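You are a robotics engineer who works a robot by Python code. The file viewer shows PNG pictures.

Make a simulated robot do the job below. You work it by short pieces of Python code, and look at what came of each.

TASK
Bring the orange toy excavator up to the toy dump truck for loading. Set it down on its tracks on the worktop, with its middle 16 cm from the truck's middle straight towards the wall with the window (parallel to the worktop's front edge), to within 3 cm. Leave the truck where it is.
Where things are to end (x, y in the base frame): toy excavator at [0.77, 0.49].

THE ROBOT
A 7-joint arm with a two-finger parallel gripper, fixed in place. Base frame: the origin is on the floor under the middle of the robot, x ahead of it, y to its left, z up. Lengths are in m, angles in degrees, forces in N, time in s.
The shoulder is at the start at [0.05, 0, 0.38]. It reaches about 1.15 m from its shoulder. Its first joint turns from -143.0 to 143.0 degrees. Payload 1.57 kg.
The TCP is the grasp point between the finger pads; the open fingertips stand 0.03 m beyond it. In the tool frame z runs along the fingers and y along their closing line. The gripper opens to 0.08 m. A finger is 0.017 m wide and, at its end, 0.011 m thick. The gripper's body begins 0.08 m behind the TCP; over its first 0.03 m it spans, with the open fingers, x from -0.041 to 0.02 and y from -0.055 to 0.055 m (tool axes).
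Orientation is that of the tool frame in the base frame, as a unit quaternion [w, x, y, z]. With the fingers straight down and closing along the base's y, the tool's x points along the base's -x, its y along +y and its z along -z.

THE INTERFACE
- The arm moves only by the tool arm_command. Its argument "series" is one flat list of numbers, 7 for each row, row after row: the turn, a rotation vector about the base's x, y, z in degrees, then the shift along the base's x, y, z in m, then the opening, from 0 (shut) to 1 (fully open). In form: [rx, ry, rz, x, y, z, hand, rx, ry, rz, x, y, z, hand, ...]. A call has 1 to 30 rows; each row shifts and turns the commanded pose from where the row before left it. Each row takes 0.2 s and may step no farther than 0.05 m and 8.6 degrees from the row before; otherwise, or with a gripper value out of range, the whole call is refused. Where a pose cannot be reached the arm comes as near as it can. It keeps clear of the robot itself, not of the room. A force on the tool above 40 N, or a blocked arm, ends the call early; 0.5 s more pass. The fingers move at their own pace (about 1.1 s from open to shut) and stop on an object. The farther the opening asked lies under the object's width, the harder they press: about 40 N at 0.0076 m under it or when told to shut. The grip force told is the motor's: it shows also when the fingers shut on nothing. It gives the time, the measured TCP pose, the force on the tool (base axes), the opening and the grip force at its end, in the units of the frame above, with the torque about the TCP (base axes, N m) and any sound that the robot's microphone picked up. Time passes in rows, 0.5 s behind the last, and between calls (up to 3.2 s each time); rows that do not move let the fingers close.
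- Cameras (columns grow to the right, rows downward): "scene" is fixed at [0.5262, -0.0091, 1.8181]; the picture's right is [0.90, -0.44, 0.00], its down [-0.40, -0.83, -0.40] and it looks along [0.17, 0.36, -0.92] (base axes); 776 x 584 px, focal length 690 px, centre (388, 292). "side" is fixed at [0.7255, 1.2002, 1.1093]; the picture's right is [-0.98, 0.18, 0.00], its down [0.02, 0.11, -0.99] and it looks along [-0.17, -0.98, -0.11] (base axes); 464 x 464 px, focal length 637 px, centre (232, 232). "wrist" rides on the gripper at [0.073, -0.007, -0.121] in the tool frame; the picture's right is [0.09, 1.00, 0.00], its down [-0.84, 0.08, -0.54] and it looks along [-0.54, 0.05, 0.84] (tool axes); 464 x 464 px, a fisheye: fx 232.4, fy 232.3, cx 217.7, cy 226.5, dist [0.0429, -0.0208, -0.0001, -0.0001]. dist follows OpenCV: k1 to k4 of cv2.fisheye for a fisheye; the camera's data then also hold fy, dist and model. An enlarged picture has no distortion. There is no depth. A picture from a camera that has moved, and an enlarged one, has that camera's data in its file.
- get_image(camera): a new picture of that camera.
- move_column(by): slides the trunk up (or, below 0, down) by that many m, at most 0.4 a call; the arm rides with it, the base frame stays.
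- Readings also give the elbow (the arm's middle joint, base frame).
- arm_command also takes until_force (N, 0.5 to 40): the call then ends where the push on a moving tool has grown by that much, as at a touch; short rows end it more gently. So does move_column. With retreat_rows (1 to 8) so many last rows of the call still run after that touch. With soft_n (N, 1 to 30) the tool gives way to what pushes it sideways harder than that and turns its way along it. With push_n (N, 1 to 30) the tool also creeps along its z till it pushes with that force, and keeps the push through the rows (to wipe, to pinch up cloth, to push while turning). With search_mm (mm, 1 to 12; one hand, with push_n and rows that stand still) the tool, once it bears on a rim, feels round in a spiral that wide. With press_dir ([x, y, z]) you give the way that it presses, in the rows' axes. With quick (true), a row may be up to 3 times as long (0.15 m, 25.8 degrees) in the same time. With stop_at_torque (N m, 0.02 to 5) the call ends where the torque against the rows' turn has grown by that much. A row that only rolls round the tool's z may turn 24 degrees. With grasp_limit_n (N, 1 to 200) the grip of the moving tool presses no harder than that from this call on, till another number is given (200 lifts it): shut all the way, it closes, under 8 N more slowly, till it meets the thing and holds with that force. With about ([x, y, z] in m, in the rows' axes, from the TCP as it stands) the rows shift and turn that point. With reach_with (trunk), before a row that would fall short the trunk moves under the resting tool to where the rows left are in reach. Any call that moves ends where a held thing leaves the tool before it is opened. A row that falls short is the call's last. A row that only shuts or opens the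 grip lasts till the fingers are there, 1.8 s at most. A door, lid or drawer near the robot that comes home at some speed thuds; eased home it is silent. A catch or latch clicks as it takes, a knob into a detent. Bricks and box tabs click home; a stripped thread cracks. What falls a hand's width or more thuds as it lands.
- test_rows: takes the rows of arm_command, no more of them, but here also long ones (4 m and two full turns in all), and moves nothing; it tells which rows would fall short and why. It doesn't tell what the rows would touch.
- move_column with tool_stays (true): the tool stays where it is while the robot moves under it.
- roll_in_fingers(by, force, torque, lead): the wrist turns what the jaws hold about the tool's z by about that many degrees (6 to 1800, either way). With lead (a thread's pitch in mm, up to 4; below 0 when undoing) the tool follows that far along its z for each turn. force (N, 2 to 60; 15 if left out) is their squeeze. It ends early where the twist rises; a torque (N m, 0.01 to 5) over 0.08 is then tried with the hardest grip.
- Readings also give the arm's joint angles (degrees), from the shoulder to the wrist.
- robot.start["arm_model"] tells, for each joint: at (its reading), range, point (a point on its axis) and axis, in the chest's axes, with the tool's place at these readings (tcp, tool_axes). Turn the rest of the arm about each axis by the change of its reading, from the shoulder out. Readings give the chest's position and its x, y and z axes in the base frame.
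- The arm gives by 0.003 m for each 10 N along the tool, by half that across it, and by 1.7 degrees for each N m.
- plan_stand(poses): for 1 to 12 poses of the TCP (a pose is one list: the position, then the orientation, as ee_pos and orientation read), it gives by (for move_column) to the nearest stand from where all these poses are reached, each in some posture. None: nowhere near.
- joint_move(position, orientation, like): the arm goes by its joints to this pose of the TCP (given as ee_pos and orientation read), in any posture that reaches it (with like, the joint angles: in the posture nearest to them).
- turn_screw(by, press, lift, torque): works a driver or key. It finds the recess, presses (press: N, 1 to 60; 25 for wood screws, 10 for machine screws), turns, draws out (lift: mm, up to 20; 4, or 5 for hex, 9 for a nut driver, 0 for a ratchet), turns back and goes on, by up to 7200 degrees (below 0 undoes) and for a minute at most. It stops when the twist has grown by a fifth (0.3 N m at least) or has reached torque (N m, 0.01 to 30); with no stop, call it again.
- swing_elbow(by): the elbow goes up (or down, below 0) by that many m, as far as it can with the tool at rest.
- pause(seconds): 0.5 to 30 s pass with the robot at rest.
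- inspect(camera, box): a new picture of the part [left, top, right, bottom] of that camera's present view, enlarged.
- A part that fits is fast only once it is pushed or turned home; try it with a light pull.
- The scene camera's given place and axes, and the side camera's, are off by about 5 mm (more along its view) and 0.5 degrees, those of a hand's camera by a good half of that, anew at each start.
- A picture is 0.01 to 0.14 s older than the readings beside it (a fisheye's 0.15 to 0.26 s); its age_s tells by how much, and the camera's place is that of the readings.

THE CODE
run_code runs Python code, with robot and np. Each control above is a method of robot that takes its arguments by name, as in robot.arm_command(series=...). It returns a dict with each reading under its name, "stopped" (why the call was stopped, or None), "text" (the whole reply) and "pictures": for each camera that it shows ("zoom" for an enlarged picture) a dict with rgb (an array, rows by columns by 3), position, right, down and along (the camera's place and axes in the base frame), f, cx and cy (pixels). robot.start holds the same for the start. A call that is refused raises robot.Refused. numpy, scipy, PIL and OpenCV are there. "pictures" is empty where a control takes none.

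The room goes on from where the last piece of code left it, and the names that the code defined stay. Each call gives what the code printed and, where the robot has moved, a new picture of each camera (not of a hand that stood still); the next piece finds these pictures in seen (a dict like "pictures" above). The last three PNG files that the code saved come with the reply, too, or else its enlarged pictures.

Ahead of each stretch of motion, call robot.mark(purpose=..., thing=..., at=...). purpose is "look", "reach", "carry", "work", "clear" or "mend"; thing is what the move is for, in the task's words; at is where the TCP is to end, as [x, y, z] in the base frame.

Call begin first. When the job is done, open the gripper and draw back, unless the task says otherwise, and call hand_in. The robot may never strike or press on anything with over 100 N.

Request:
begin()

```text
The code runs in /workdir/runs/start0.
time_s: 0.0
ee_pos: [0.3961, -0.0089, 0.7367]
orientation: [0.0, 0.0, 1.0, -0.001]
force: [-0.2, -0.2, 0.4]
torque: [-0.02, 0.02, 0.0]
gripper_width: 0.08
grasp_force: 0.0
joint angles: [13.5, -1.1, -6.0, 18.7, 12.7, 36.0, -10.2]
elbow: [0.1604, 0.0338, 0.9913]
trunk travel left (down, up): [-0.1, 0.11]
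chest position: [-0.0003, 0.0002, 0.4646]
chest axes: [[1.0, 0.0, -0.0005], [0.0, 1.0, -0.0011], [0.0005, 0.0011, 1.0]]
at 0 s; pictures: scene, wrist, side
```

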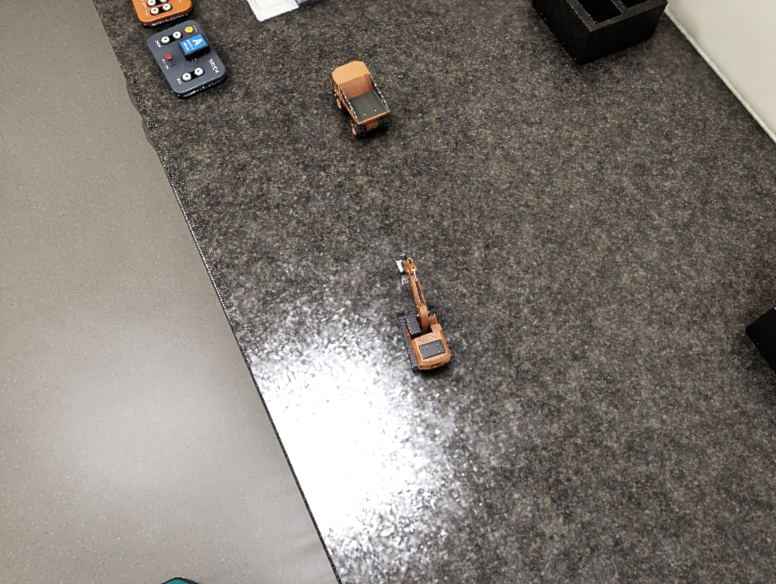

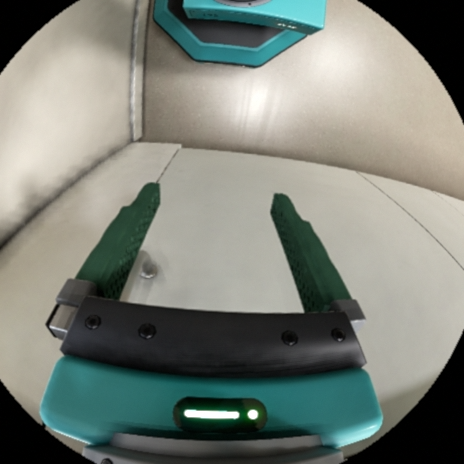

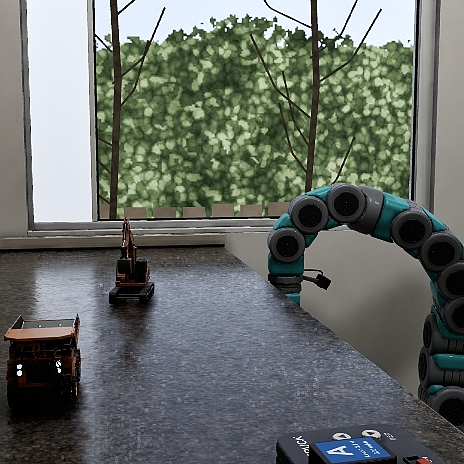

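```python
import json
s=robot.start
for k,v in s.items():
    if k!='pictures': print(k, v if k!='text' else '...')
for c,p in s['pictures'].items():
    print(c,{k:(v if k!='rgb' else v.shape) for k,v in p.items()})
from PIL import Image
z1=robot.inspect(camera='scene',box=[360,245,490,380])
z2=robot.inspect(camera='scene',box=[300,40,420,160])
z3=robot.inspect(camera='side',box=[80,205,190,315])
for i,z in enumerate([z1,z2,z3]):
    p=z['pictures']['zoom']
    print({k:(v if k!='rgb' else v.shape) for k,v in p.items()})
    Image.fromarray(p['rgb']).save(f'z{i}.png')
```

```text
stopped None
text ...
time_s 0.0
ee_pos [0.3961, -0.0089, 0.7367]
orientation [0.0, 0.0, 1.0, -0.001]
force [-0.2, -0.2, 0.4]
torque [-0.02, 0.02, 0.0]
gripper_width 0.08
grasp_force 0.0
joint angles [13.5, -1.1, -6.0, 18.7, 12.7, 36.0, -10.2]
elbow [0.1604, 0.0338, 0.9913]
trunk travel left (down, up) [-0.1, 0.11]
chest position [-0.0003, 0.0002, 0.4646]
chest axes [[1.0, 0.0, -0.0005], [0.0, 1.0, -0.0011], [0.0005, 0.0011, 1.0]]
arm_model {'at': [13.49, -1.12, -6.04, 18.74, 12.69, 36.02, -10.23], 'range': [[-141.0, 141.0], [-24.0, 37.0], [-36.0, 36.0], [-17.0, 37.0], [-164.0, 164.0], [-39.0, 39.0], [-172.0, 172.0]], 'point': [[0.0498, -0.0004, -0.0847], [0.0456, 0.0003, 0.1442], [0.0391, 0.0095, 0.2875], [0.1604, 0.0312, 0.5266], [0.2277, 0.019, 0.5489], [0.3959, -0.0112, 0.4882], [0.3959, -0.0111, 0.4282]], 'axis': [[0.0005, 0.0011, -1.0], [0.6997, 2.9173, 0.0034], [1.9414, -0.4658, 0.1178], [0.9604, 3.793, -0.831], [0.9355, -0.1689, 0.3103], [0.532, 2.9525, 0.0031], [0.0007, 0.0009, -1.0]], 'slides': [False, False, False, False, False, False, False], 'tcp': [0.396, -0.011, 0.2732], 'tool_axes': [[-1.0, -0.0003, -0.0007], [-0.0003, 1.0, 0.0009], [0.0007, 0.0009, -1.0]]}
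scene {'position': array([ 0.5262, -0.0091,  1.8181]), 'right': array([ 0.8991, -0.4378,  0.    ]), 'down': array([-0.402 , -0.8256, -0.3959]), 'along': array([ 0.1733,  0.3559, -0.9183]), 'f': 689.9, 'cx': 388.0, 'cy': 292.0, 'age_s': 0.035, 'rgb': (584, 776, 3)}
wrist {'position': array([ 0.3237, -0.0163,  0.8573]), 'right': array([-0.0932,  0.9956, -0.0018]), 'down': array([0.8365, 0.0793, 0.5421]), 'along': array([ 0.5399,  0.049 , -0.8403]), 'f': 232.4, 'cx': 217.7, 'cy': 226.5, 'fy': 232.3, 'dist': array([ 0.0429, -0.0208, -0.0001, -0.0001]), 'model': 'fisheye', 'age_s': 0.188, 'rgb': (464, 464, 3)}
side {'position': array([0.7255, 1.2002, 1.1093]), 'right': array([-0.9845,  0.1754,  0.    ]), 'down': array([ 0.0188,  0.1056, -0.9942]), 'along': array([-0.1744, -0.9788, -0.1072]), 'f': 637.4, 'cx': 232.0, 'cy': 232.0, 'age_s': 0.044, 'rgb': (464, 464, 3)}
{'position': array([ 0.5262, -0.0091,  1.8181]), 'right': array([ 0.8991, -0.4378,  0.    ]), 'down': array([-0.402 , -0.8256, -0.3959]), 'along': array([ 0.1733,  0.3559, -0.9183]), 'f': 2984.4, 'cx': 227.9, 'cy': 203.3, 'age_s': 0.035, 'rgb': (584, 776, 3)}
{'position': array([ 0.5262, -0.0091,  1.8181]), 'right': array([ 0.8991, -0.4378,  0.    ]), 'down': array([-0.402 , -0.8256, -0.3959]), 'along': array([ 0.1733,  0.3559, -0.9183]), 'f': 3357.4, 'cx': 524.3, 'cy': 1226.4, 'age_s': 0.035, 'rgb': (584, 776, 3)}
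{'position': array([0.7255, 1.2002, 1.1093]), 'right': array([-0.9845,  0.1754,  0.    ]), 'down': array([ 0.0188,  0.1056, -0.9942]), 'along': array([-0.1744, -0.9788, -0.1072]), 'f': 2688.7, 'cx': 641.2, 'cy': 113.9, 'age_s': 0.044, 'rgb': (464, 464, 3)}
at 0 s; pictures: z0.png, z1.png, z2.png
```

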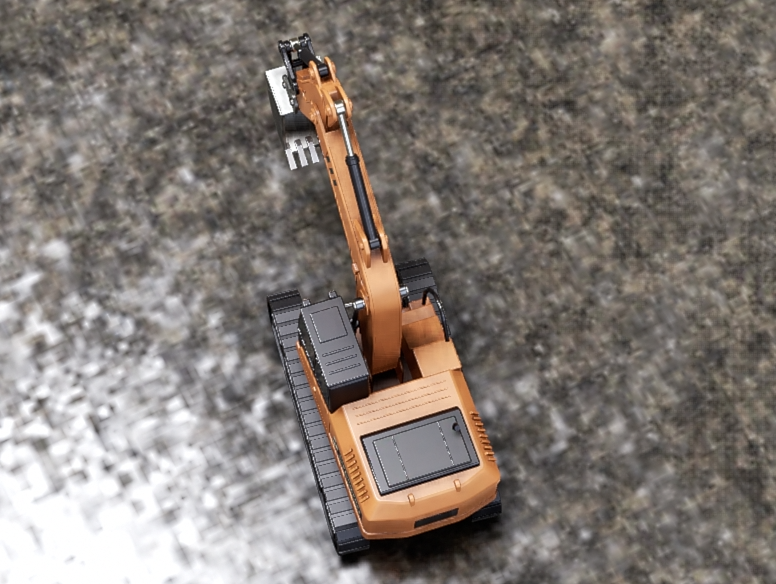

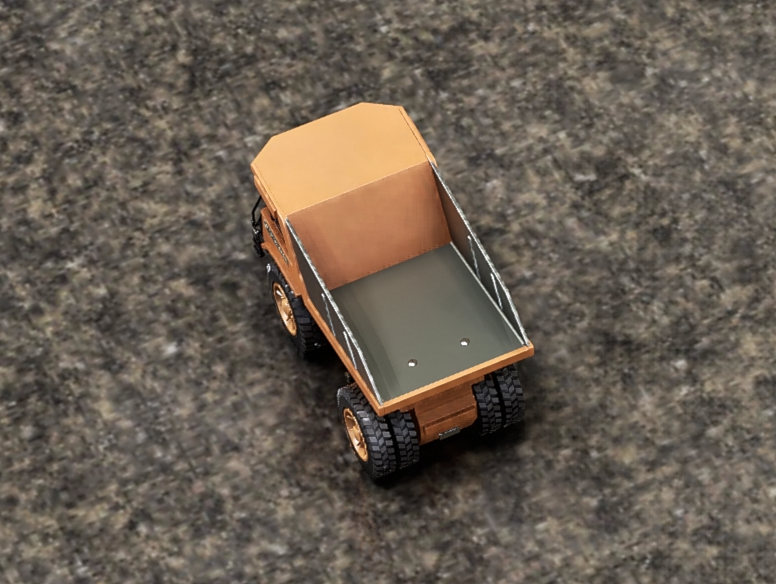

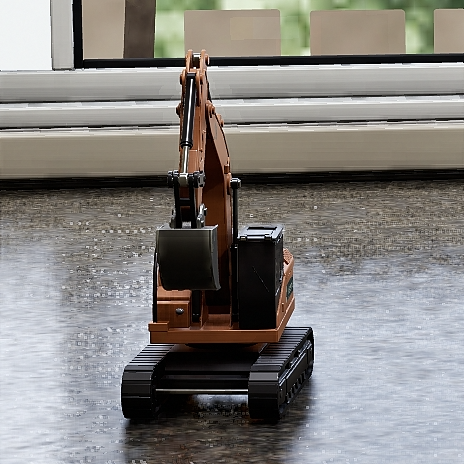

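```python
Z={}
Z['s1']=z1['pictures']['zoom'];Z['s2']=z2['pictures']['zoom'];Z['d1']=z3['pictures']['zoom']
S0=s['pictures']
def ray(p,u,v):
    d=p['along']+p['right']*(u-p['cx'])/p['f']+p['down']*(v-p['cy'])/p['f']
    return np.array(p['position']),d/np.linalg.norm(d)
def tri(*rs):
    A=np.zeros((3,3));b=np.zeros(3)
    for o,d in rs:
        M=np.eye(3)-np.outer(d,d);A+=M;b+=M@o
    x=np.linalg.solve(A,b)
    return x,[np.linalg.norm(np.cross(x-o,d)) for o,d in rs]
def onz(p,u,v,z):
    o,d=ray(p,u,v);return o+d*(z-o[2])/d[2]
def proj(p,X):
    X=np.array(X)-p['position'];return (p['cx']+p['f']*X@p['right']/(X@p['along']),p['cy']+p['f']*X@p['down']/(X@p['along']))
def zoom(cam,box,name,scale=1):
    p=robot.inspect(camera=cam,box=box)['pictures']['zoom']
    im=Image.fromarray(p['rgb'])
    if scale!=1: im=im.resize((im.width*scale,im.height*scale),Image.LANCZOS)
    im.save(name+'.png');Z[name]=p;return p
zoom('scene',[375,295,475,378],'s3')
zoom('side',[93,235,171,313],'d2',2)
zoom('side',[0,305,105,420],'d3',2)
np.set_printoptions(precision=4,suppress=True)
for n,a,b in [('top',(320,62),(196,53)),('cab fl',(301,309),(277,238)),('cab fr',(341,297),(238,238))]:
    print(n,tri(ray(Z['s1'],*a),ray(Z['d1'],*b)))
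```

```text
top (array([0.7164, 0.3225, 1.036 ]), [np.float64(0.0011518000066401538), np.float64(0.001151800006640302)])
cab fl (array([0.6898, 0.2789, 0.9682]), [np.float64(0.0014366606248854227), np.float64(0.0014366606248854066)])
cab fr (array([0.7028, 0.277 , 0.9682]), [np.float64(0.001213280641419528), np.float64(0.0012132806414193317)])
at 0 s; pictures: s3.png, d2.png, d3.png
```

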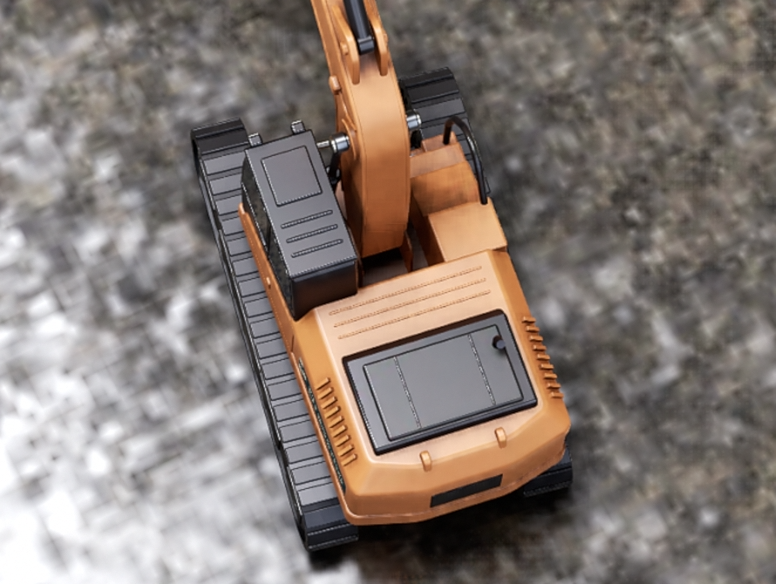

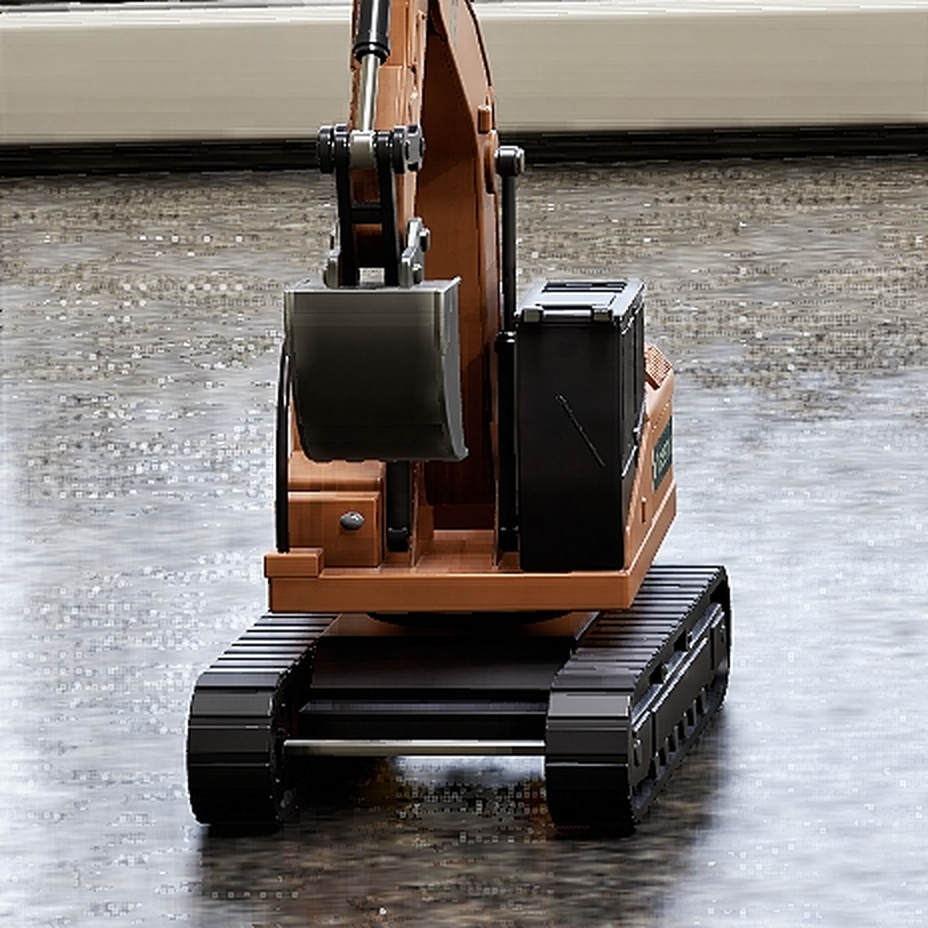

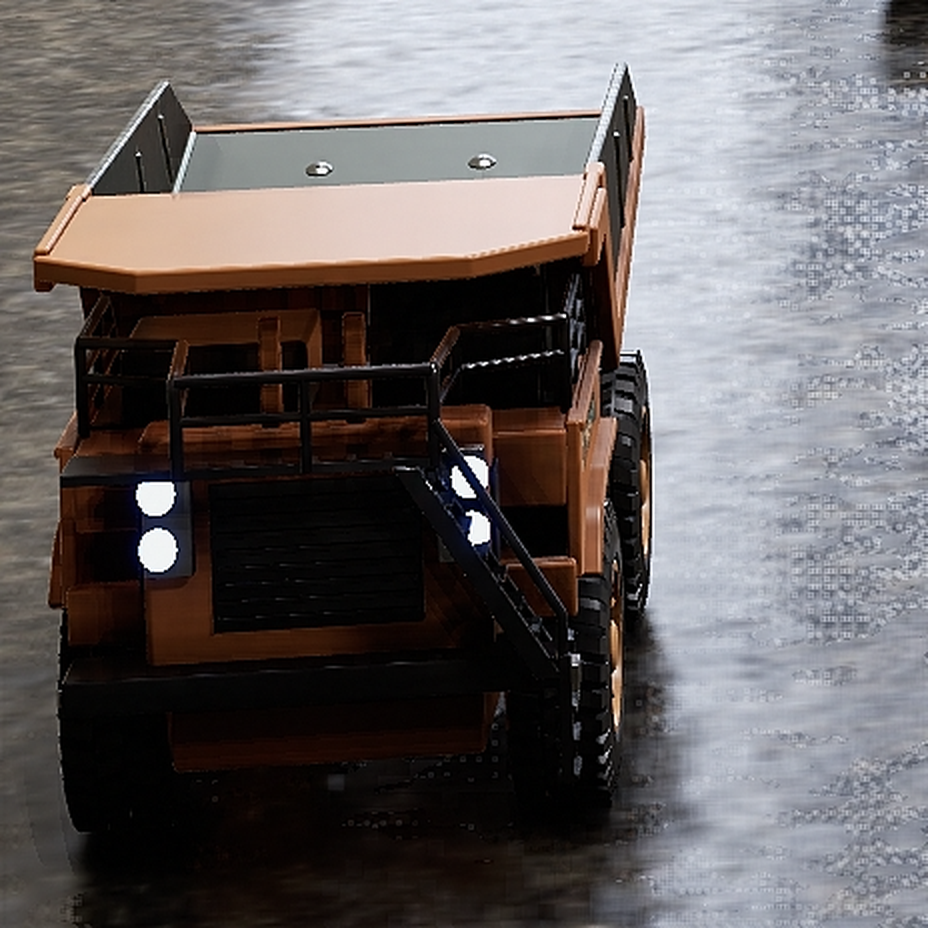

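```python
def T(n,pa,a,pb,b,sb=2):
    x,e=tri(ray(Z[pa],*a),ray(Z[pb],b[0]/sb,b[1]/sb));print(n,x,round(e[0]*2000,1));return x
T('cab fl','s3',(246,151),'d2',(620,318))
T('cab fr','s3',(311,131),'d2',(517,316))
T('cab rr','s3',(356,259),'d2',(541,281))
T('cab rl','s3',(291,279),'d2',(642,281))
T('pin L','s3',(343,143),'d2',(512,160))
T('trackL front top outer','s3',(192,135),'d2',(632,692))
T('trackL front top inner','s3',(241,122),'d2',(549,692))
T('trackR front top outer','s3',(451,70),'d2',(192,688))
T('trackL rear top outer','s3',(301,512),'d2',(724,567))
T('bucket top L','s1',(265,72),'d2',(447,291))
T('linkage','s1',(294,42),'d2',(368,148))
print('truck')
T('screw1','s2',(412,363),'d3',(482,160))
T('screw2','s2',(465,342),'d3',(319,167))
T('can1','s2',(272,136),'d3',(470,258))
T('can2','s2',(362,102),'d3',(135,275))
T('can3','s2',(402,107),'d3',(35,258))
T('can0','s2',(252,163),'d3',(588,234))
T('bed rear L','s2',(379,408),'d3',(643,108))
for z in [0.89,0.9,0.91,0.92]:
    print(z,'track bottoms',onz(Z['d2'],630/2,830/2,z),onz(Z['d2'],205/2,825/2,z),'wheel',onz(Z['d3'],80/2,830/2,z),onz(Z['d3'],605/2,800/2,z))
    print('   edge',[onz(S0['scene'],*q,z) for q in [(93,0),(200,255),(339,583)]])
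```

```text
cab fl [0.6902 0.2791 0.9677] 2.0
cab fr [0.7027 0.2772 0.9681] 2.4
cab rr [0.6988 0.2506 0.9683] 2.1
cab rl [0.6863 0.2525 0.9682] 1.9
pin L [0.703  0.2665 0.9859] 2.9
trackL front top outer [0.6903 0.301  0.9259] 2.0
trackL front top inner [0.7001 0.2992 0.9259] 2.2
trackR front top outer [0.7423 0.2907 0.9263] 2.5
trackL rear top outer [0.6749 0.2225 0.9259] 1.7
bucket top L [0.7124 0.3497 0.9823] 2.6
linkage [0.7211 0.348  0.9984] 3.1
truck
screw1 [0.7831 0.6024 0.9608] 3.8
screw2 [0.8014 0.6023 0.9609] 4.1
can1 [0.7765 0.6927 0.9737] 4.5
can2 [0.808  0.6925 0.9737] 4.7
can3 [0.8185 0.6848 0.9738] 4.8
can0 [0.766  0.6856 0.9737] 5.1
bed rear L [0.7659 0.5899 0.9631] 4.0
0.89 track bottoms [0.6864 0.216  0.89  ] [0.7413 0.2032 0.89  ] wheel [0.8254 0.6191 0.89  ] [0.7682 0.6203 0.89  ]
   edge [array([0.4755, 1.0943, 0.89  ]), array([0.4743, 0.5284, 0.89  ]), array([0.4748, 0.024 , 0.89  ])]
0.9 track bottoms [0.6882 0.2608 0.9   ] [0.7405 0.2486 0.9   ] wheel [0.8209 0.6456 0.9   ] [0.7663 0.6467 0.9   ]
   edge [array([0.4761, 1.0824, 0.9   ]), array([0.4749, 0.5226, 0.9   ]), array([0.4753, 0.0237, 0.9   ])]
0.91 track bottoms [0.69   0.3057 0.91  ] [0.7398 0.2941 0.91  ] wheel [0.8163 0.6721 0.91  ] [0.7643 0.6731 0.91  ]
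   edge [array([0.4766, 1.0705, 0.91  ]), array([0.4754, 0.5168, 0.91  ]), array([0.4759, 0.0233, 0.91  ])]
0.92 track bottoms [0.6917 0.3506 0.92  ] [0.7391 0.3396 0.92  ] wheel [0.8118 0.6986 0.92  ] [0.7624 0.6996 0.92  ]
   edge [array([0.4771, 1.0586, 0.92  ]), array([0.476, 0.511, 0.92 ]), array([0.4764, 0.023 , 0.92  ])]
at 0 s; pictures: none, as the robot has not moved
```

```python
from scipy.spatial.transform import Rotation as R
def q_of(Rm):
    x,y,z,w=R.from_matrix(Rm).as_quat();return [float(w),float(x),float(y),float(z)]
def R_of(q): return R.from_quat([q[1],q[2],q[3],q[0]]).as_matrix()
R0=np.diag([-1.,1,-1])
def Rz(a): return R.from_euler('z',a,degrees=True).as_matrix()
# body outline
for n,uv,z in [('deck RL',(350,522),0.931),('deck RR',(562,462),0.931),('hood FL',(343,359),0.962),('hood FR',(503,311),0.962),('hood RR',(537,402),0.962),('hood RL',(376,455),0.962),('top FL',(314,310),0.96),('top FR',(490,251),0.96),('deck FL',(240,212),0.933),('deck FR',(455,133),0.937),('trk RL',(307,550),0.917),('trk RR',(572,485),0.917)]:
    print(n,onz(Z['s3'],*uv,z))
T('deck FL','s3',(240,210),'d2',(630,572))
T('deck FR','s3',(455,133),'d2',(266,553))
T('vent L rear top','s3',(343,461),'d2',(655,345))
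T('deck RL','s3',(345,512),'d2',(677,515))
poses=[[0.70,0.235,0.96]+q_of(Rz(81.6)@R0),[0.70,0.235,1.06]+q_of(Rz(81.6)@R0),[0.78,0.45,0.96]+q_of(Rz(90)@R0),[0.78,0.44,1.06]+q_of(Rz(90)@R0)]
print(robot.plan_stand(poses=poses)['text'])
for p in poses: print(robot.plan_stand(poses=[p])['text'])
print(robot.test_rows(series=[0,0,0,0,0,0.3,1, 0,0,81.6,0.304,0.244,0.03,1, 0,0,0,0,0,-0.107,1, 0,0,0,0,0,0.04,1, 0,0,8.4,0.08,0.215,0,1, 0,0,0,0,0,-0.04,1, 0,0,0,0,0,0.1,1])['text'])
```

```text
deck RL [0.6824 0.2153 0.931 ]
deck RR [0.7242 0.2082 0.931 ]
hood FL [0.6901 0.236  0.962 ]
hood FR [0.7212 0.2314 0.962 ]
hood RR [0.7185 0.2129 0.962 ]
hood RL [0.6871 0.2168 0.962 ]
top FL [0.6899 0.2476 0.96  ]
top FR [0.725  0.2436 0.96  ]
deck FL [0.6913 0.28   0.933 ]
deck FR [0.7355 0.275  0.937 ]
trk RL [0.6749 0.2175 0.917 ]
trk RR [0.7269 0.2066 0.917 ]
deck FL [0.6896 0.2793 0.9364] 2.4
deck FR [0.7335 0.2742 0.9394] 2.8
vent L rear top [0.6824 0.2203 0.9548] 0.1
deck RL [0.681  0.2172 0.9321] 2.5
by: None
by: None
by: None
by: None
by: None
would fall short: row 1, 2, 3, 4, 5, 6, 7 (row 1: joint 6 at its end (1 is at the shoulder); short by 0.253 m and 0.0 degrees; no clear posture reaches the last pose from here; with reach_with the robot looks for a place from which the rows are in reach)
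at 0 s; pictures: scene, wrist, side
```

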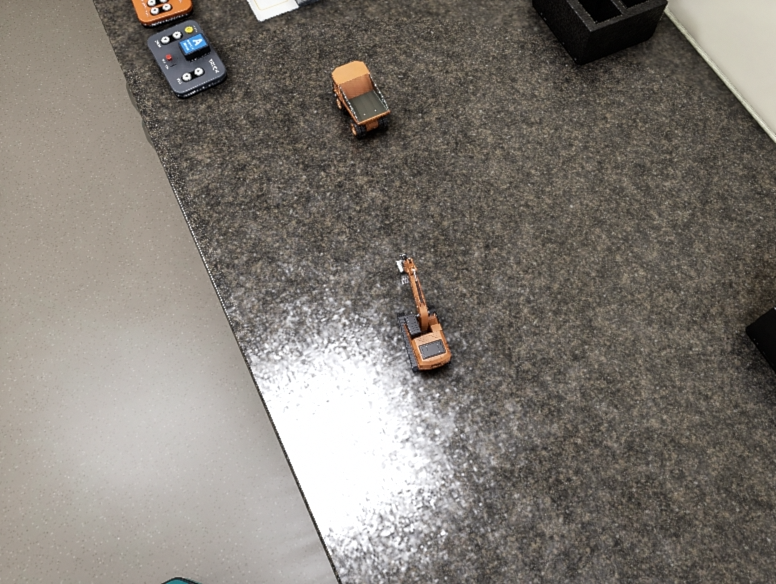

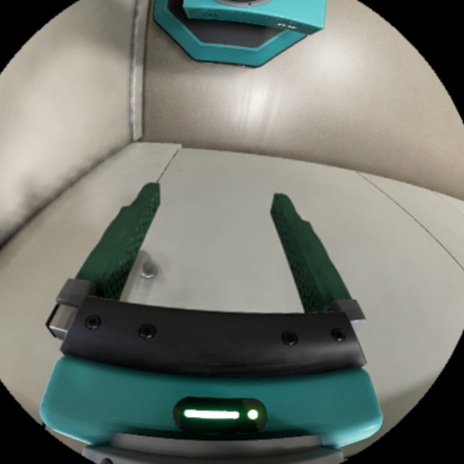

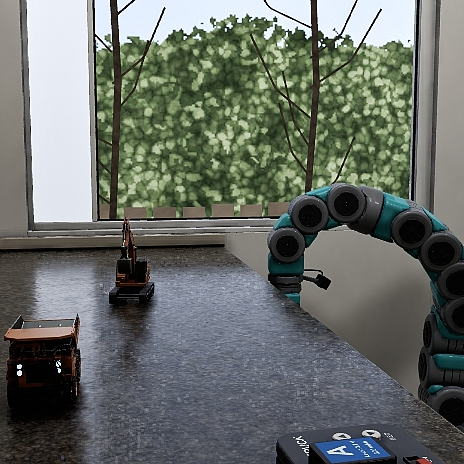

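```python
import time
def Rtool(az,tilt,roll=0):
    # tool z leans by tilt from straight down towards azimuth az; camera on the upper/outer side for roll=0
    a=np.radians(az);t=np.radians(tilt)
    z=np.array([np.sin(t)*np.cos(a),np.sin(t)*np.sin(a),-np.cos(t)])
    x=np.array([np.cos(t)*np.cos(a),np.cos(t)*np.sin(a),np.sin(t)])
    y=np.cross(z,x)
    return np.c_[x,y,z]@Rz(roll)
t0=time.time()
r=robot.plan_stand(poses=[[0.705,0.24,0.96]+q_of(Rtool(81.6,60))]);print(r.keys(),r['text'],time.time()-t0)
for P in [[0.705,0.24,0.96],[0.78,0.46,0.96]]:
    print(P)
    for az in [0,20,40,60,81.6]:
        out=[]
        for tilt in [15,30,45,60,75]:
            r=robot.plan_stand(poses=[P+q_of(Rtool(az,tilt))])
            out.append(r.get('by'))
        print(az,out,round(time.time()-t0))
```

```text
dict_keys(['stopped', 'text', 'by', 'pictures']) by: None 0.14071035385131836
[0.705, 0.24, 0.96]
0 [None, None, 0.1, 0.1, 0.1] 1
20 [None, None, 0.1, 0.1, 0.1] 2
40 [None, None, 0.1, 0.1, 0.1] 2
60 [None, None, None, 0.1, 0.1] 3
81.6 [None, None, None, None, 0.1] 4
[0.78, 0.46, 0.96]
0 [None, None, None, None, None] 5
20 [None, None, None, None, 0.1] 6
40 [None, None, None, None, 0.1] 7
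60 [None, None, None, None, None] 7
81.6 [None, None, None, None, None] 8
at 0 s; pictures: scene, wrist, side
```

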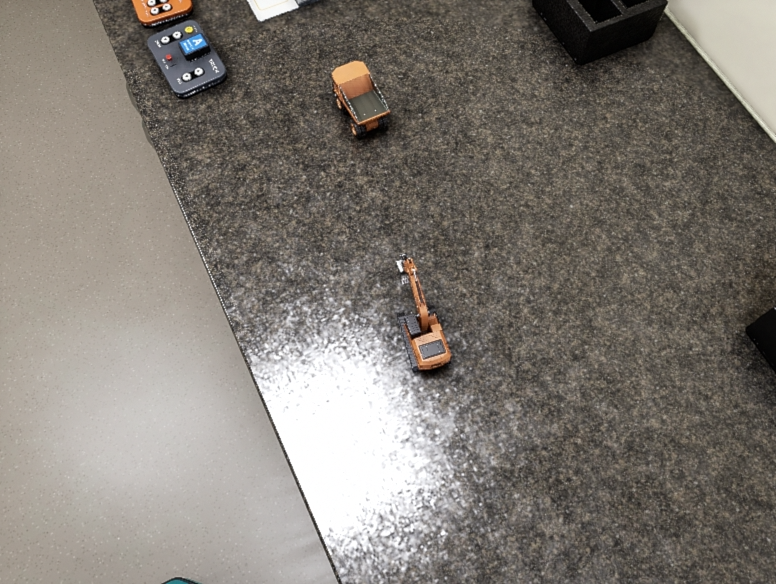

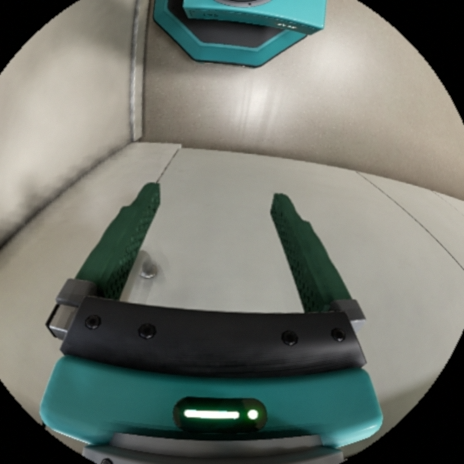

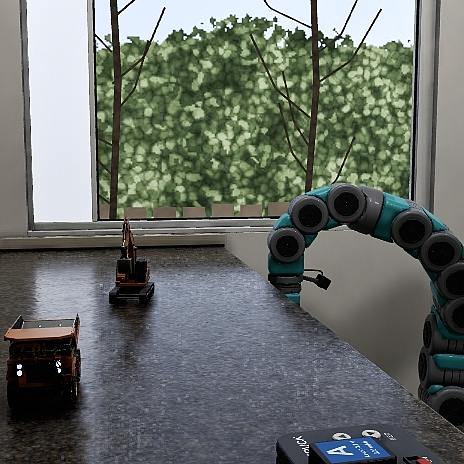

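```python
from scipy.optimize import least_squares, minimize
def rx(a):
    c,s_=np.cos(a),np.sin(a);return np.array([[1,0,0],[0,c,-s_],[0,s_,c]])
def ry(a):
    c,s_=np.cos(a),np.sin(a);return np.array([[c,0,s_],[0,1,0],[-s_,0,c]])
def rz(a):
    c,s_=np.cos(a),np.sin(a);return np.array([[c,-s_,0],[s_,c,0],[0,0,1]])
D=0.072
def fk(q,h=0.0,full=False):
    q=np.radians(q);p=np.array([0.0498,-0.0002,0.3799+h]);M=rz(-q[0]);pts=[p.copy()]
    def adv(L):
        nonlocal p
        p=p+M[:,2]*L;pts.append(p.copy())
    adv(0.085)
    for i in range(3): M=M@ry(q[1]);adv(D)
    for i in range(2): M=M@rx(q[2]);adv(D)
    for i in range(4): M=M@ry(q[3]);adv(D)
    M=M@rz(q[4]);adv(0.063)
    for i in range(3): M=M@ry(q[5]);adv(D if i<2 else 0.06)
    M=M@rz(q[6]);adv(0.155)
    return (p,M,np.array(pts)) if full else (p,M)
am=s['arm_model']
p,M,pts=fk(am['at'],0,True)
print(p,M,sep='\n');print(pts-np.array([0,0,0.4646]))
print(np.array(am['point']))
r=robot.test_rows(series=[0,0,0,0,0,0.01,1]);print(r)
print([onz(S0['side'],*q,0.909) for q in [(20,251),(224,246),(300,307),(440,420)]])
zoom('side',[254,170,464,380],'arm',2)
```

```text
[ 0.3961 -0.0104  0.7377]
[[-1.     -0.0002 -0.0001]
 [-0.0002  1.     -0.    ]
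 [ 0.0001 -0.     -1.    ]]
[[ 0.0498 -0.0002 -0.0847]
 [ 0.0498 -0.0002  0.0003]
 [ 0.0484  0.0001  0.0723]
 [ 0.0457  0.0008  0.1442]
 [ 0.0416  0.0018  0.2161]
 [ 0.0393  0.0101  0.2876]
 [ 0.0388  0.0257  0.3579]
 [ 0.0608  0.0351  0.4258]
 [ 0.1029  0.0373  0.4841]
 [ 0.1607  0.0321  0.5267]
 [ 0.2281  0.0199  0.549 ]
 [ 0.287   0.0093  0.5686]
 [ 0.3544 -0.0028  0.5463]
 [ 0.3961 -0.0104  0.4881]
 [ 0.3961 -0.0104  0.4281]
 [ 0.3961 -0.0104  0.2731]]
[[ 0.0498 -0.0004 -0.0847]
 [ 0.0456  0.0003  0.1442]
 [ 0.0391  0.0095  0.2875]
 [ 0.1604  0.0312  0.5266]
 [ 0.2277  0.019   0.5489]
 [ 0.3959 -0.0112  0.4882]
 [ 0.3959 -0.0111  0.4282]]
{'stopped': None, 'text': 'every row is in reach', 'every row is in reach': '', 'pictures': {}}
[array([ 0.9503, -0.3134,  0.909 ]), array([ 0.4746, -0.319 ,  0.909 ]), array([0.4778, 0.3535, 0.909 ]), array([0.4803, 0.7548, 0.909 ])]
at 0 s; pictures: scene, wrist, side, arm.png
```

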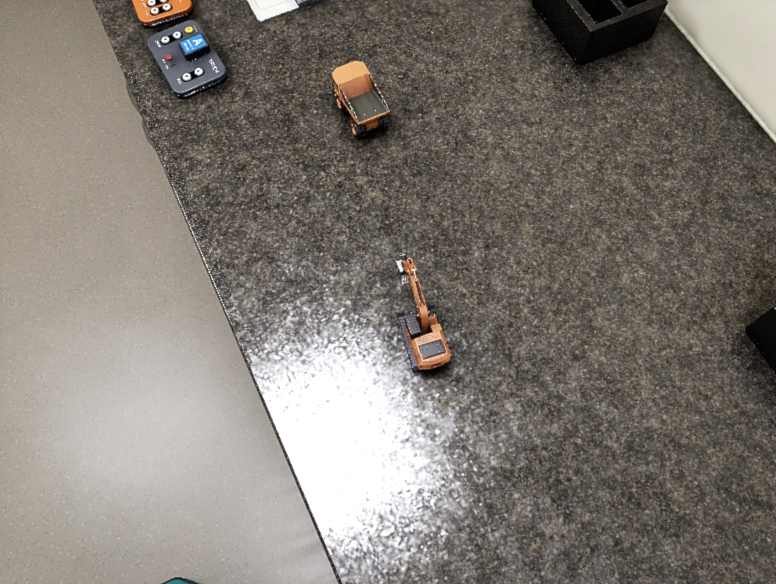

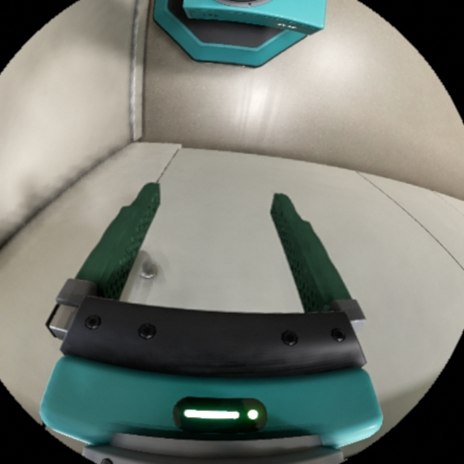

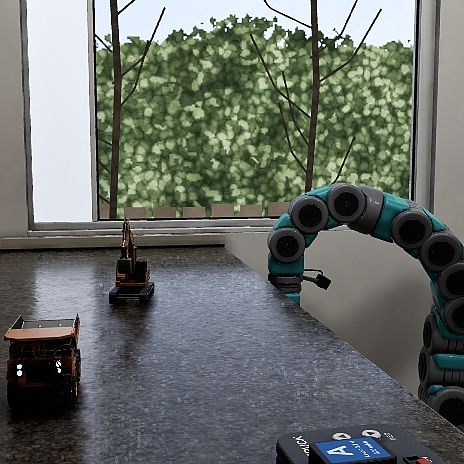

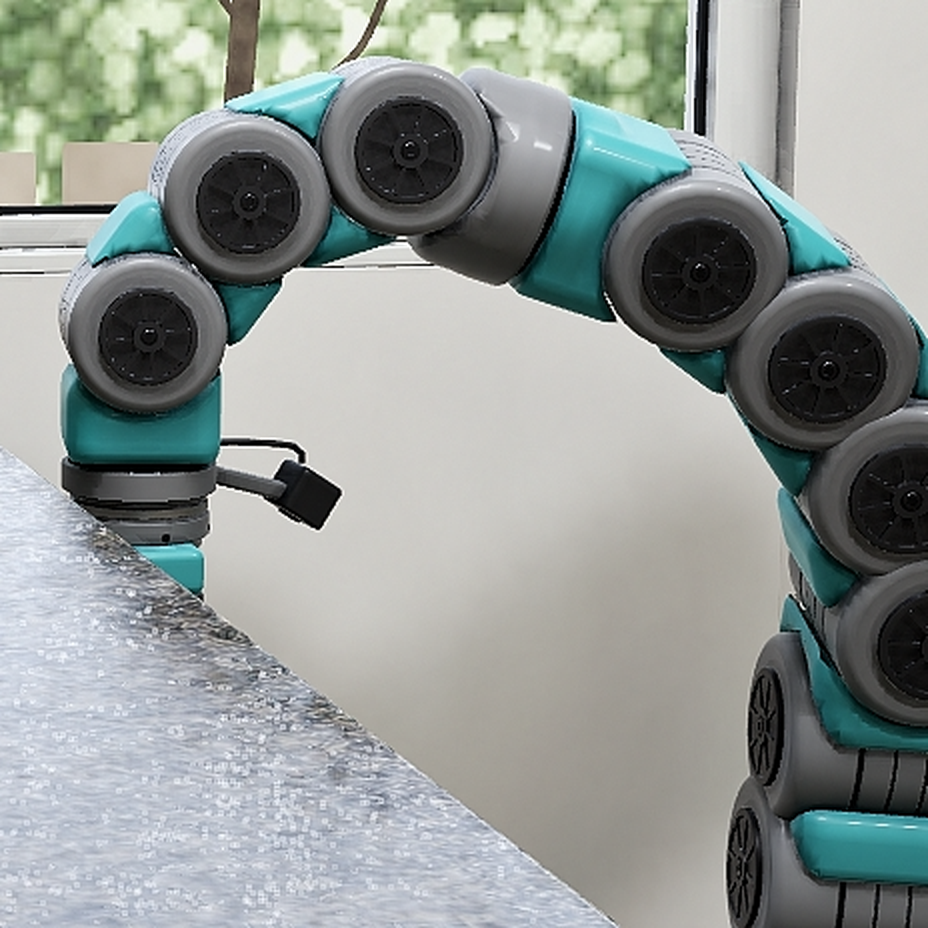

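```python
LIM=np.array(am['range'])
ZT=0.909;XE=0.474
def dense(pts,n=4):
    return np.concatenate([a+(b-a)*np.linspace(0,1,n,endpoint=False)[:,None] for a,b in zip(pts[:-1],pts[1:])]+[pts[-1:]])
def dtop(P):
    dx=XE-P[:,0];dz=P[:,2]-ZT
    return np.where((dx>0)|(dz>0),np.hypot(np.maximum(dx,0),np.maximum(dz,0)),np.maximum(dx,dz))
def clear(q,h):
    p,M,pts=fk(q,h,True);P=dense(pts[:-1]);return dtop(P).min(),P[:,1].min()+0.31
def err(q,h,P,Rm):
    p,M=fk(q,h);return np.r_[(p-P)*1000,R.from_matrix(M@Rm.T).as_rotvec()*200]
def ik(P,Rm,h,q0,w=0.02,fix=None):
    f=lambda q:np.r_[err(q,h,P,Rm),w*(q-q0)*np.array([1,3,2,4,1,3,1])*0.1,([] if fix is None else [(q[fix[0]]-fix[1])*10])]
    r=least_squares(f,np.clip(q0,LIM[:,0]+.01,LIM[:,1]-.01),bounds=(LIM[:,0],LIM[:,1]),max_nfev=80)
    return r.x,np.linalg.norm(err(r.x,h,P,Rm))
np.set_printoptions(precision=3,suppress=True,linewidth=160)
for tilt in [60,65,70,75,80]:
    for q3 in [-20,-10,0,10,20]:
        best=None
        for q5 in [-80,80]:
            q,e=ik(np.array([0.706,0.243,0.949]),Rtool(81.6,tilt),0.11,np.array([0,5,q3,15,q5,20,-q5*1.]),fix=(2,q3))
            if e<1: print('pick',tilt,q.round(1),np.round(clear(q,0.11),3))
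for tilt in [65,70,75,80]:
    for az in [32,40,50,60,70,80]:
        P=np.array([0.775,0.49,0.949])-0.028*np.array([np.cos(np.radians(az)),np.sin(np.radians(az)),0])
        q,e=ik(P,Rtool(az,tilt),0.11,np.array([-30,10,0,12,40,10,-40.]))
        print('place',tilt,az,round(e,1),q.round(1),np.round(clear(q,0.11),3))
```

```text
pick 65 [  4.2  17.1   0.    1.9  66.3  33.1 119.9] [0.053 0.271]
pick 65 [-13.8  17.7  10.    0.1  55.5  35.1 120.7] [0.042 0.276]
pick 65 [-13.8  17.7  10.    0.1  55.5  35.1 120.7] [0.042 0.276]
pick 70 [ 22.6  16.6 -10.    2.9  82.9  30.7 117.1] [0.05  0.256]
pick 70 [  4.8  15.5   0.    5.5  70.1  31.3 111.5] [0.069 0.266]
pick 70 [-12.8  15.7  10.    4.2  56.8  32.6 112.4] [0.061 0.269]
pick 70 [-12.8  15.7  10.    4.2  56.8  32.6 112.4] [0.061 0.269]
pick 70 [-30.2  19.8  20.   -4.   56.8  37.2 123.8] [0.005 0.275]
pick 70 [-30.2  19.8  20.   -4.   56.8  37.2 123.8] [0.005 0.275]
pick 75 [ 22.3  15.  -10.    6.4 -91.1 -30.  -72.3] [0.061 0.259]
pick 75 [  5.3  14.6   0.    7.9  74.7  30.3 104.8] [0.07  0.262]
pick 75 [-11.6  14.7  10.    6.8  60.3  30.9 106.2] [0.064 0.263]
pick 75 [-11.6  14.7  10.    6.8  60.3  30.9 106.2] [0.064 0.263]
pick 75 [-30.2  15.9  20.    2.2  49.9  33.5 111.6] [0.037 0.268]
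pick 75 [-30.2  15.9  20.    2.2  49.9  33.5 111.6] [0.037 0.268]
pick 80 [ 22.   14.1 -10.    8.9 -85.4 -29.7 -79.5] [0.06  0.258]
pick 80 [ 5.7 14.   0.   9.9 79.7 29.6 98.6] [0.066 0.258]
pick 80 [-10.5  14.   10.    8.9  64.8  29.8 100.4] [0.06  0.258]
pick 80 [-10.5  14.   10.    8.9  64.8  29.8 100.4] [0.06  0.258]
pick 80 [-28.5  14.5  20.    5.3  51.8  31.4 105.3] [0.041 0.261]
pick 80 [-28.5  14.5  20.    5.3  51.8  31.4 105.3] [0.041 0.261]
place 65 32 0.0 [ -16.7   16.1  -10.     2.3    6.8   18.5 -172. ] [0.102 0.31 ]
place 65 40 9.4 [  -0.7   21.   -17.2   -6.4   12.4   23.5 -172. ] [0.035 0.31 ]
place 65 50 0.0 [-31.4  17.5   2.9   1.1  21.9  20.9 156. ] [0.072 0.31 ]
place 65 60 7.4 [-24.6  20.8   1.6  -3.6  34.4  24.9 150.9] [0.018 0.31 ]
place 65 70 23.7 [-22.   21.3   1.9  -3.4  44.4  25.4 141.7] [-0.001  0.31 ]
place 65 80 43.3 [-20.1  21.8   2.2  -3.2  52.6  25.9 133.8] [-0.013  0.31 ]
place 70 32 0.0 [ -11.9   14.1  -13.     5.6   12.3   13.7 -172. ] [0.093 0.31 ]
place 70 40 30.7 [ -48.8   12.3    8.2   10.2  -21.     9.3 -172. ] [0.08 0.31]
place 70 50 0.0 [-29.8  15.2   2.2   5.9  28.7  15.8 148.2] [0.088 0.31 ]
place 70 60 0.0 [-26.4  18.5   2.8   0.9  38.8  21.3 141.8] [0.042 0.31 ]
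place 70 70 13.9 [-21.3  21.6   2.   -3.3  48.6  24.6 139.5] [-0.007  0.31 ]
place 70 80 34.8 [-19.5  22.1   2.2  -3.   57.   25.3 131.8] [-0.02  0.31]
place 75 32 0.0 [ -38.1   12.7    1.8   10.6  -10.7    8.2 -172. ] [0.08 0.31]
place 75 40 24.1 [ -54.3   11.5   12.6   11.4  -28.7    6.4 -172. ] [0.069 0.31 ]
place 75 50 0.0 [-26.9  13.9   0.7   8.9  40.6  12.2 137.7] [0.08 0.31]
place 75 60 0.0 [-26.3  16.3   3.1   5.4  47.3  17.4 130.2] [0.058 0.31 ]
place 75 70 4.5 [-20.7  22.    2.   -3.1  53.1  23.8 136.8] [-0.014  0.31 ]
place 75 80 26.6 [-18.9  22.5   2.3  -2.9  61.7  24.7 129.5] [-0.026  0.31 ]
place 80 32 0.0 [ -38.7   12.     2.3   12.7  -19.6    4.6 -163.9] [0.067 0.31 ]
place 80 40 0.0 [ -18.8   12.    -7.8   12.1 -130.5   -6.   -37.5] [0.067 0.31 ]
place 80 50 0.0 [-26.4  13.1   0.5  11.2  56.    9.7 122.3] [0.067 0.31 ]
place 80 60 0.0 [-25.8  15.2   3.    8.1  58.3  14.9 117.9] [0.058 0.31 ]
place 80 70 0.0 [-21.9  19.5   2.9   1.8  60.6  21.1 123.7] [0.003 0.31 ]
place 80 80 18.9 [-18.4  22.9   2.3  -2.7  66.6  24.1 126.7] [-0.033  0.31 ]
at 0 s; pictures: none, as the robot has not moved
```

```python
# side camera check on the joint hubs
q0=np.array(am['at'])
p,M,pts=fk(q0,0,True);off=np.array(s['ee_pos'])-p
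ax6=np.array(am['axis'][5]);ax6/=np.linalg.norm(ax6);ax4=np.array(am['axis'][3]);ax4/=np.linalg.norm(ax4)
hub=[(13,ax6,(148,335)),(12,ax6,(249,201)),(11,ax6,(410,151)),(9,ax4,(701,271)),(8,ax4,(828,371)),(7,ax4,(911,499))]
for i,a,uv in hub:
    o,d=ray(Z['arm'],uv[0]/2,uv[1]/2)
    X=pts[i]+a*0.04+off*0.5
    print(i,(o+d*((X-o)@d)-X)*1000)
HP=np.array([[x,y,z] for x in(-0.041,0.025) for y in(-0.06,0.06) for z in(-0.08,-0.13)]+[[x,y,0.03] for x in(-0.009,0.009) for y in(-0.051,0.051)]+[[0.1,0,-0.13],[0.085,0,-0.105]])
def handclear(q,h):
    p,M,pts=fk(q,h,True)
    return min(dtop(p+HP@M.T).min(),dtop(dense(pts[:-1])).min()-0.05)
AZ=81.6;TILT=70
hd=lambda a:np.array([np.cos(np.radians(a)),np.sin(np.radians(a)),0])
G=np.array([0.707,0.243,0.949])
PRE=G-0.095*hd(AZ)+np.array([0,0,0.04])
qpre,e=ik(PRE,Rtool(AZ,TILT),0.11,np.array([10,12,0,8,70,31,112.]),fix=(2,0));print(PRE,qpre,e,handclear(qpre,.11))
ss=np.linspace(0,1,25)
def path(c):
    c=c.reshape(2,7);return q0+(qpre-q0)*ss[:,None]+np.sin(np.pi*ss)[:,None]*c[0]+np.sin(2*np.pi*ss)[:,None]*c[1]
need=np.interp(ss,[0,0.15,0.85,1],[0.025,0.05,0.05,0.045])
def res(c):
    Q=path(c);F=[fk(q,.11) for q in Q]
    P=np.array([f[0] for f in F]);dR=np.array([R.from_matrix(b[1]@a[1].T).as_rotvec() for a,b in zip(F[:-1],F[1:])])
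    cl=np.array([handclear(q,.11) for q in Q])
    return np.r_[np.diff(P,axis=0).ravel()/0.05,dR.ravel()/0.15,np.diff(Q*np.array([1,3,2,4,1,3,.5]),axis=0).ravel()/20,np.maximum(need-cl,0)*300,np.maximum(np.abs(Q[:,5])-37,0)*2]
r=least_squares(res,np.array([0,-8,0,0,10,0,0]+[0]*7,float),max_nfev=60)
Q=path(r.x)
for q in Q[::2]:
    p,M=fk(q,.11);print(q.round(1),p,M[:,2].round(2),round(handclear(q,.11),3))
```

```text
13 [ 5.663 -1.543  0.102]
12 [ 5.031 -1.554  0.034]
11 [ 4.572 -1.651 -0.622]
9 [ 3.381 -1.378 -2.375]
8 [ 3.277 -1.146 -4.084]
7 [ 2.757 -0.766 -4.037]
[0.693 0.149 0.989] [ 14.834  19.322   0.     -2.006  78.262  35.831 127.108] 0.02587384896961356 -0.01710671257229259
[ 13.5  -1.1  -6.   18.7  12.7  36.  -10.2] [ 0.396 -0.01   0.848] [-0. -0. -1.] 0.041
[12.9 -0.9 -4.  18.5 16.2 36.3 -0.7] [0.4   0.012 0.856] [ 0.02  0.13 -0.99] 0.044
[12.9 -1.  -2.2 18.4 20.1 36.5  8.6] [0.4   0.033 0.869] [ 0.04  0.25 -0.97] 0.051
[13.8 -1.3 -1.2 18.4 24.5 36.7 17.8] [0.394 0.051 0.884] [ 0.06  0.35 -0.94] 0.05
[15.7 -2.  -0.9 18.7 29.7 36.9 27. ] [0.386 0.068 0.902] [ 0.09  0.43 -0.9 ] 0.051
[18.4 -2.6 -1.2 18.8 35.6 37.  36.2] [0.381 0.084 0.922] [ 0.13  0.49 -0.86] 0.05
[21.4 -2.9 -2.  18.7 41.9 37.  46. ] [0.386 0.099 0.943] [ 0.17  0.54 -0.82] 0.05
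[23.8 -2.4 -2.9 17.8 48.5 37.  56.6] [0.405 0.112 0.966] [ 0.22  0.59 -0.78] 0.057
[25.1 -0.6 -3.4 15.9 55.1 36.9 68.3] [0.442 0.123 0.993] [ 0.24  0.64 -0.73] 0.074
[24.7  2.6 -3.4 12.8 61.4 36.7 81.4] [0.494 0.132 1.019] [ 0.25  0.71 -0.66] 0.066
[22.7  7.2 -2.8  8.7 67.3 36.4 95.8] [0.559 0.138 1.035] [ 0.22  0.8  -0.56] 0.086
[ 19.2  12.9  -1.6   3.6  72.9  36.1 111.2] [0.629 0.142 1.029] [ 0.18  0.87 -0.45] 0.09
[ 14.8  19.3   0.   -2.   78.3  35.8 127.1] [0.693 0.149 0.989] [ 0.14  0.93 -0.34] -0.017
at 0 s; pictures: none, as the robot has not moved
```

```python
for tilt in [68,72,76]:
    for back,up in [(0,0),(0,0.04),(0.02,0.03),(0.02,0.07),(0.04,0.06),(0.04,0.09),(0.06,0.08),(0.06,0.12)]:
        out=[]
        for q3 in [-8,0,8]:
            q,e=ik(G-back*hd(AZ)+[0,0,up],Rtool(AZ,tilt),0.11,np.array([10,12,q3,8,70,31,112.]),fix=(2,q3))
            out.append((round(e,1),round(clear(q,.11)[0],3)))
            if q3==0: qq=q
        print(tilt,back,up,[(float(a),float(b)) for a,b in out],qq.round(1))
print()
for tilt in [68,72,76]:
    for az in [45,50,55,60]:
      for up in [0,0.03]:
        P=np.array([0.78,0.485,0.949+up])-0.027*hd(az)
        out=[]
        for q3 in [-8,0,8]:
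            q,e=ik(P,Rtool(az,tilt),0.11,np.array([-30,12,q3,8,40,15,135.]),fix=(2,q3))
            out.append((float(round(e,1)),float(round(clear(q,.11)[0],3))))
            if q3==0: qq=q
        print('place',tilt,az,up,out,qq.round(1))
```

```text
68 0 0 [(0.0, 0.046), (0.0, 0.063), (0.0, 0.058)] [  4.5  16.2  -0.    4.1  68.4  32.  114.9]
68 0 0.04 [(11.1, 0.032), (5.8, 0.026), (6.4, 0.024)] [  5.1  19.4   0.   -2.4  71.1  33.6 130.3]
68 0.02 0.03 [(6.4, 0.03), (1.0, 0.023), (1.6, 0.02)] [  7.   19.5   0.   -2.4  72.2  34.3 129.2]
68 0.02 0.07 [(21.0, 0.051), (15.8, 0.044), (16.4, 0.041)] [  7.1  18.7   0.   -2.3  72.6  33.5 131.3]
68 0.04 0.06 [(16.6, 0.048), (11.2, 0.041), (11.8, 0.038)] [  9.1  18.8   0.   -2.3  73.8  34.2 130.2]
68 0.04 0.09 [(27.9, 0.064), (22.7, 0.056), (23.2, 0.053)] [  9.2  18.2   0.1  -2.2  74.1  33.5 131.8]
68 0.06 0.08 [(23.6, 0.061), (18.4, 0.053), (18.9, 0.05)] [ 11.2  18.4   0.1  -2.2  75.3  34.3 130.7]
68 0.06 0.12 [(39.2, 0.081), (34.1, 0.072), (34.6, 0.069)] [ 11.3  17.6   0.1  -2.1  75.7  33.3 132.7]
72 0 0 [(0.0, 0.06), (0.0, 0.069), (0.0, 0.065)] [  5.   15.2  -0.    6.4  71.9  30.9 109. ]
72 0 0.04 [(4.4, 0.023), (0.0, 0.036), (0.0, 0.026)] [  5.4  18.4   0.   -0.1  73.5  32.7 124.7]
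72 0.02 0.03 [(0.0, 0.026), (0.0, 0.061), (0.0, 0.056)] [  7.2  16.6   0.    3.1  73.5  32.5 117.2]
72 0.02 0.07 [(14.2, 0.041), (8.9, 0.034), (9.5, 0.032)] [  7.5  19.    0.   -2.2  75.7  33.1 130.3]
72 0.04 0.06 [(9.8, 0.039), (4.5, 0.031), (5.0, 0.028)] [  9.6  19.2   0.   -2.1  76.9  33.8 129.3]
72 0.04 0.09 [(20.9, 0.054), (15.7, 0.047), (16.3, 0.044)] [  9.6  18.6   0.   -2.1  77.2  33.1 130.9]
72 0.06 0.08 [(16.8, 0.052), (11.5, 0.044), (12.0, 0.04)] [ 11.6  18.7   0.   -2.   78.3  33.9 129.9]
72 0.06 0.12 [(32.0, 0.072), (26.9, 0.063), (27.5, 0.06)] [ 11.6  17.9   0.1  -2.   78.7  32.9 132. ]
76 0 0 [(0.0, 0.063), (0.0, 0.069), (0.0, 0.065)] [  5.4  14.5   0.    8.2  75.7  30.1 103.7]
76 0 0.04 [(0.0, 0.043), (0.0, 0.062), (0.0, 0.057)] [  5.6  16.2   0.    4.1  76.1  31.1 115. ]
76 0.02 0.03 [(0.0, 0.06), (0.0, 0.071), (0.0, 0.066)] [  7.5  15.4   0.    5.7  76.6  31.4 110.5]
76 0.02 0.07 [(7.4, 0.032), (2.1, 0.025), (2.7, 0.022)] [  7.9  19.4   0.   -2.1  78.9  32.7 129.3]
76 0.04 0.06 [(3.2, 0.029), (0.0, 0.051), (0.0, 0.044)] [  9.8  17.5   0.    1.3  78.8  32.9 121.3]
76 0.04 0.09 [(14.0, 0.045), (8.8, 0.037), (9.4, 0.034)] [  9.9  18.9   0.   -2.   80.2  32.8 130. ]
76 0.06 0.08 [(10.1, 0.042), (4.7, 0.034), (5.3, 0.031)] [ 11.9  19.1   0.   -1.9  81.4  33.5 129. ]
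76 0.06 0.12 [(24.9, 0.062), (19.8, 0.054), (20.4, 0.051)] [ 11.9  18.3   0.1  -1.8  81.7  32.5 131.2]

place 68 45 0 [(0.0, 0.086), (0.0, 0.094), (0.0, 0.091)] [-27.8  15.3  -0.    5.2  21.6  16.  158.6]
place 68 45 0.03 [(1.2, 0.049), (0.0, 0.082), (0.0, 0.067)] [-27.7  17.5   0.    0.4  18.5  20.1 163.9]
place 68 50 0 [(0.0, 0.067), (0.0, 0.079), (0.0, 0.075)] [-25.4  16.3   0.    3.8  28.7  17.8 152.2]
place 68 50 0.03 [(5.6, 0.039), (1.2, 0.043), (3.8, 0.049)] [-25.2  20.1   0.   -3.7  24.4  23.3 161.5]
place 68 55 0 [(0.2, 0.017), (0.0, 0.055), (0.0, 0.047)] [-23.1  17.9   0.    1.3  34.   20.4 148.8]
place 68 55 0.03 [(11.4, 0.03), (6.8, 0.033), (9.1, 0.039)] [-23.1  20.3   0.   -3.6  31.   23.4 156.2]
place 68 60 0 [(7.3, 0.007), (2.6, 0.009), (4.7, 0.014)] [-20.9  21.    0.   -3.5  37.8  24.  150. ]
place 68 60 0.03 [(18.2, 0.021), (13.6, 0.023), (15.7, 0.029)] [-21.2  20.5   0.   -3.4  37.1  23.6 151.2]
place 72 45 0 [(0.0, 0.088), (0.0, 0.088), (0.0, 0.088)] [-27.7  14.1  -0.    7.9  27.3  12.7 152.4]
place 72 45 0.03 [(0.0, 0.091), (0.0, 0.1), (0.0, 0.096)] [-27.6  15.3  -0.    4.7  23.1  15.4 158.1]
place 72 50 0 [(0.0, 0.08), (0.0, 0.085), (0.0, 0.082)] [-25.2  14.9   0.    6.8  35.3  14.5 144.7]
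place 72 50 0.03 [(0.0, 0.068), (0.0, 0.083), (0.0, 0.079)] [-25.1  16.4   0.    3.2  30.4  17.4 152. ]
place 72 55 0 [(0.0, 0.06), (0.0, 0.069), (0.0, 0.065)] [-22.9  16.1   0.    5.1  41.   16.8 140.1]
place 72 55 0.03 [(2.3, 0.024), (0.0, 0.054), (0.0, 0.036)] [-22.7  18.3   0.    0.1  35.6  20.3 149.7]
place 72 60 0 [(0.0, 0.019), (0.0, 0.044), (0.0, 0.038)] [-20.7  17.9   0.    2.3  44.7  19.6 138.8]
place 72 60 0.03 [(9.6, 0.014), (4.9, 0.016), (7.0, 0.022)] [-20.6  20.7   0.   -3.3  40.   22.9 149.5]
place 76 45 0 [(0.0, 0.077), (0.0, 0.077), (0.0, 0.077)] [-27.6  13.3  -0.   10.   36.    9.9 143.4]
place 76 45 0.03 [(0.0, 0.097), (0.0, 0.102), (0.0, 0.099)] [-27.5  14.1  -0.    7.5  29.5  12.1 151.1]
place 76 50 0 [(0.0, 0.077), (0.0, 0.077), (0.0, 0.077)] [-25.1  14.    0.    9.   44.3  11.9 135.2]
place 76 50 0.03 [(0.0, 0.084), (0.0, 0.09), (0.0, 0.087)] [-25.   14.9   0.    6.3  37.7  14.  143.7]
place 76 55 0 [(0.0, 0.067), (0.0, 0.072), (0.0, 0.068)] [-22.7  15.    0.    7.6  49.6  14.3 130.6]
place 76 55 0.03 [(0.0, 0.061), (0.0, 0.073), (0.0, 0.069)] [-22.6  16.2   0.    4.4  43.3  16.4 139.7]
place 76 60 0 [(0.0, 0.044), (0.0, 0.054), (0.0, 0.05)] [-20.5  16.4   0.    5.5  52.8  16.9 129. ]
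place 76 60 0.03 [(1.3, 0.006), (0.0, 0.042), (0.0, 0.033)] [-20.4  18.4   0.    1.1  46.5  19.5 139.8]
at 0 s; pictures: none, as the robot has not moved
```

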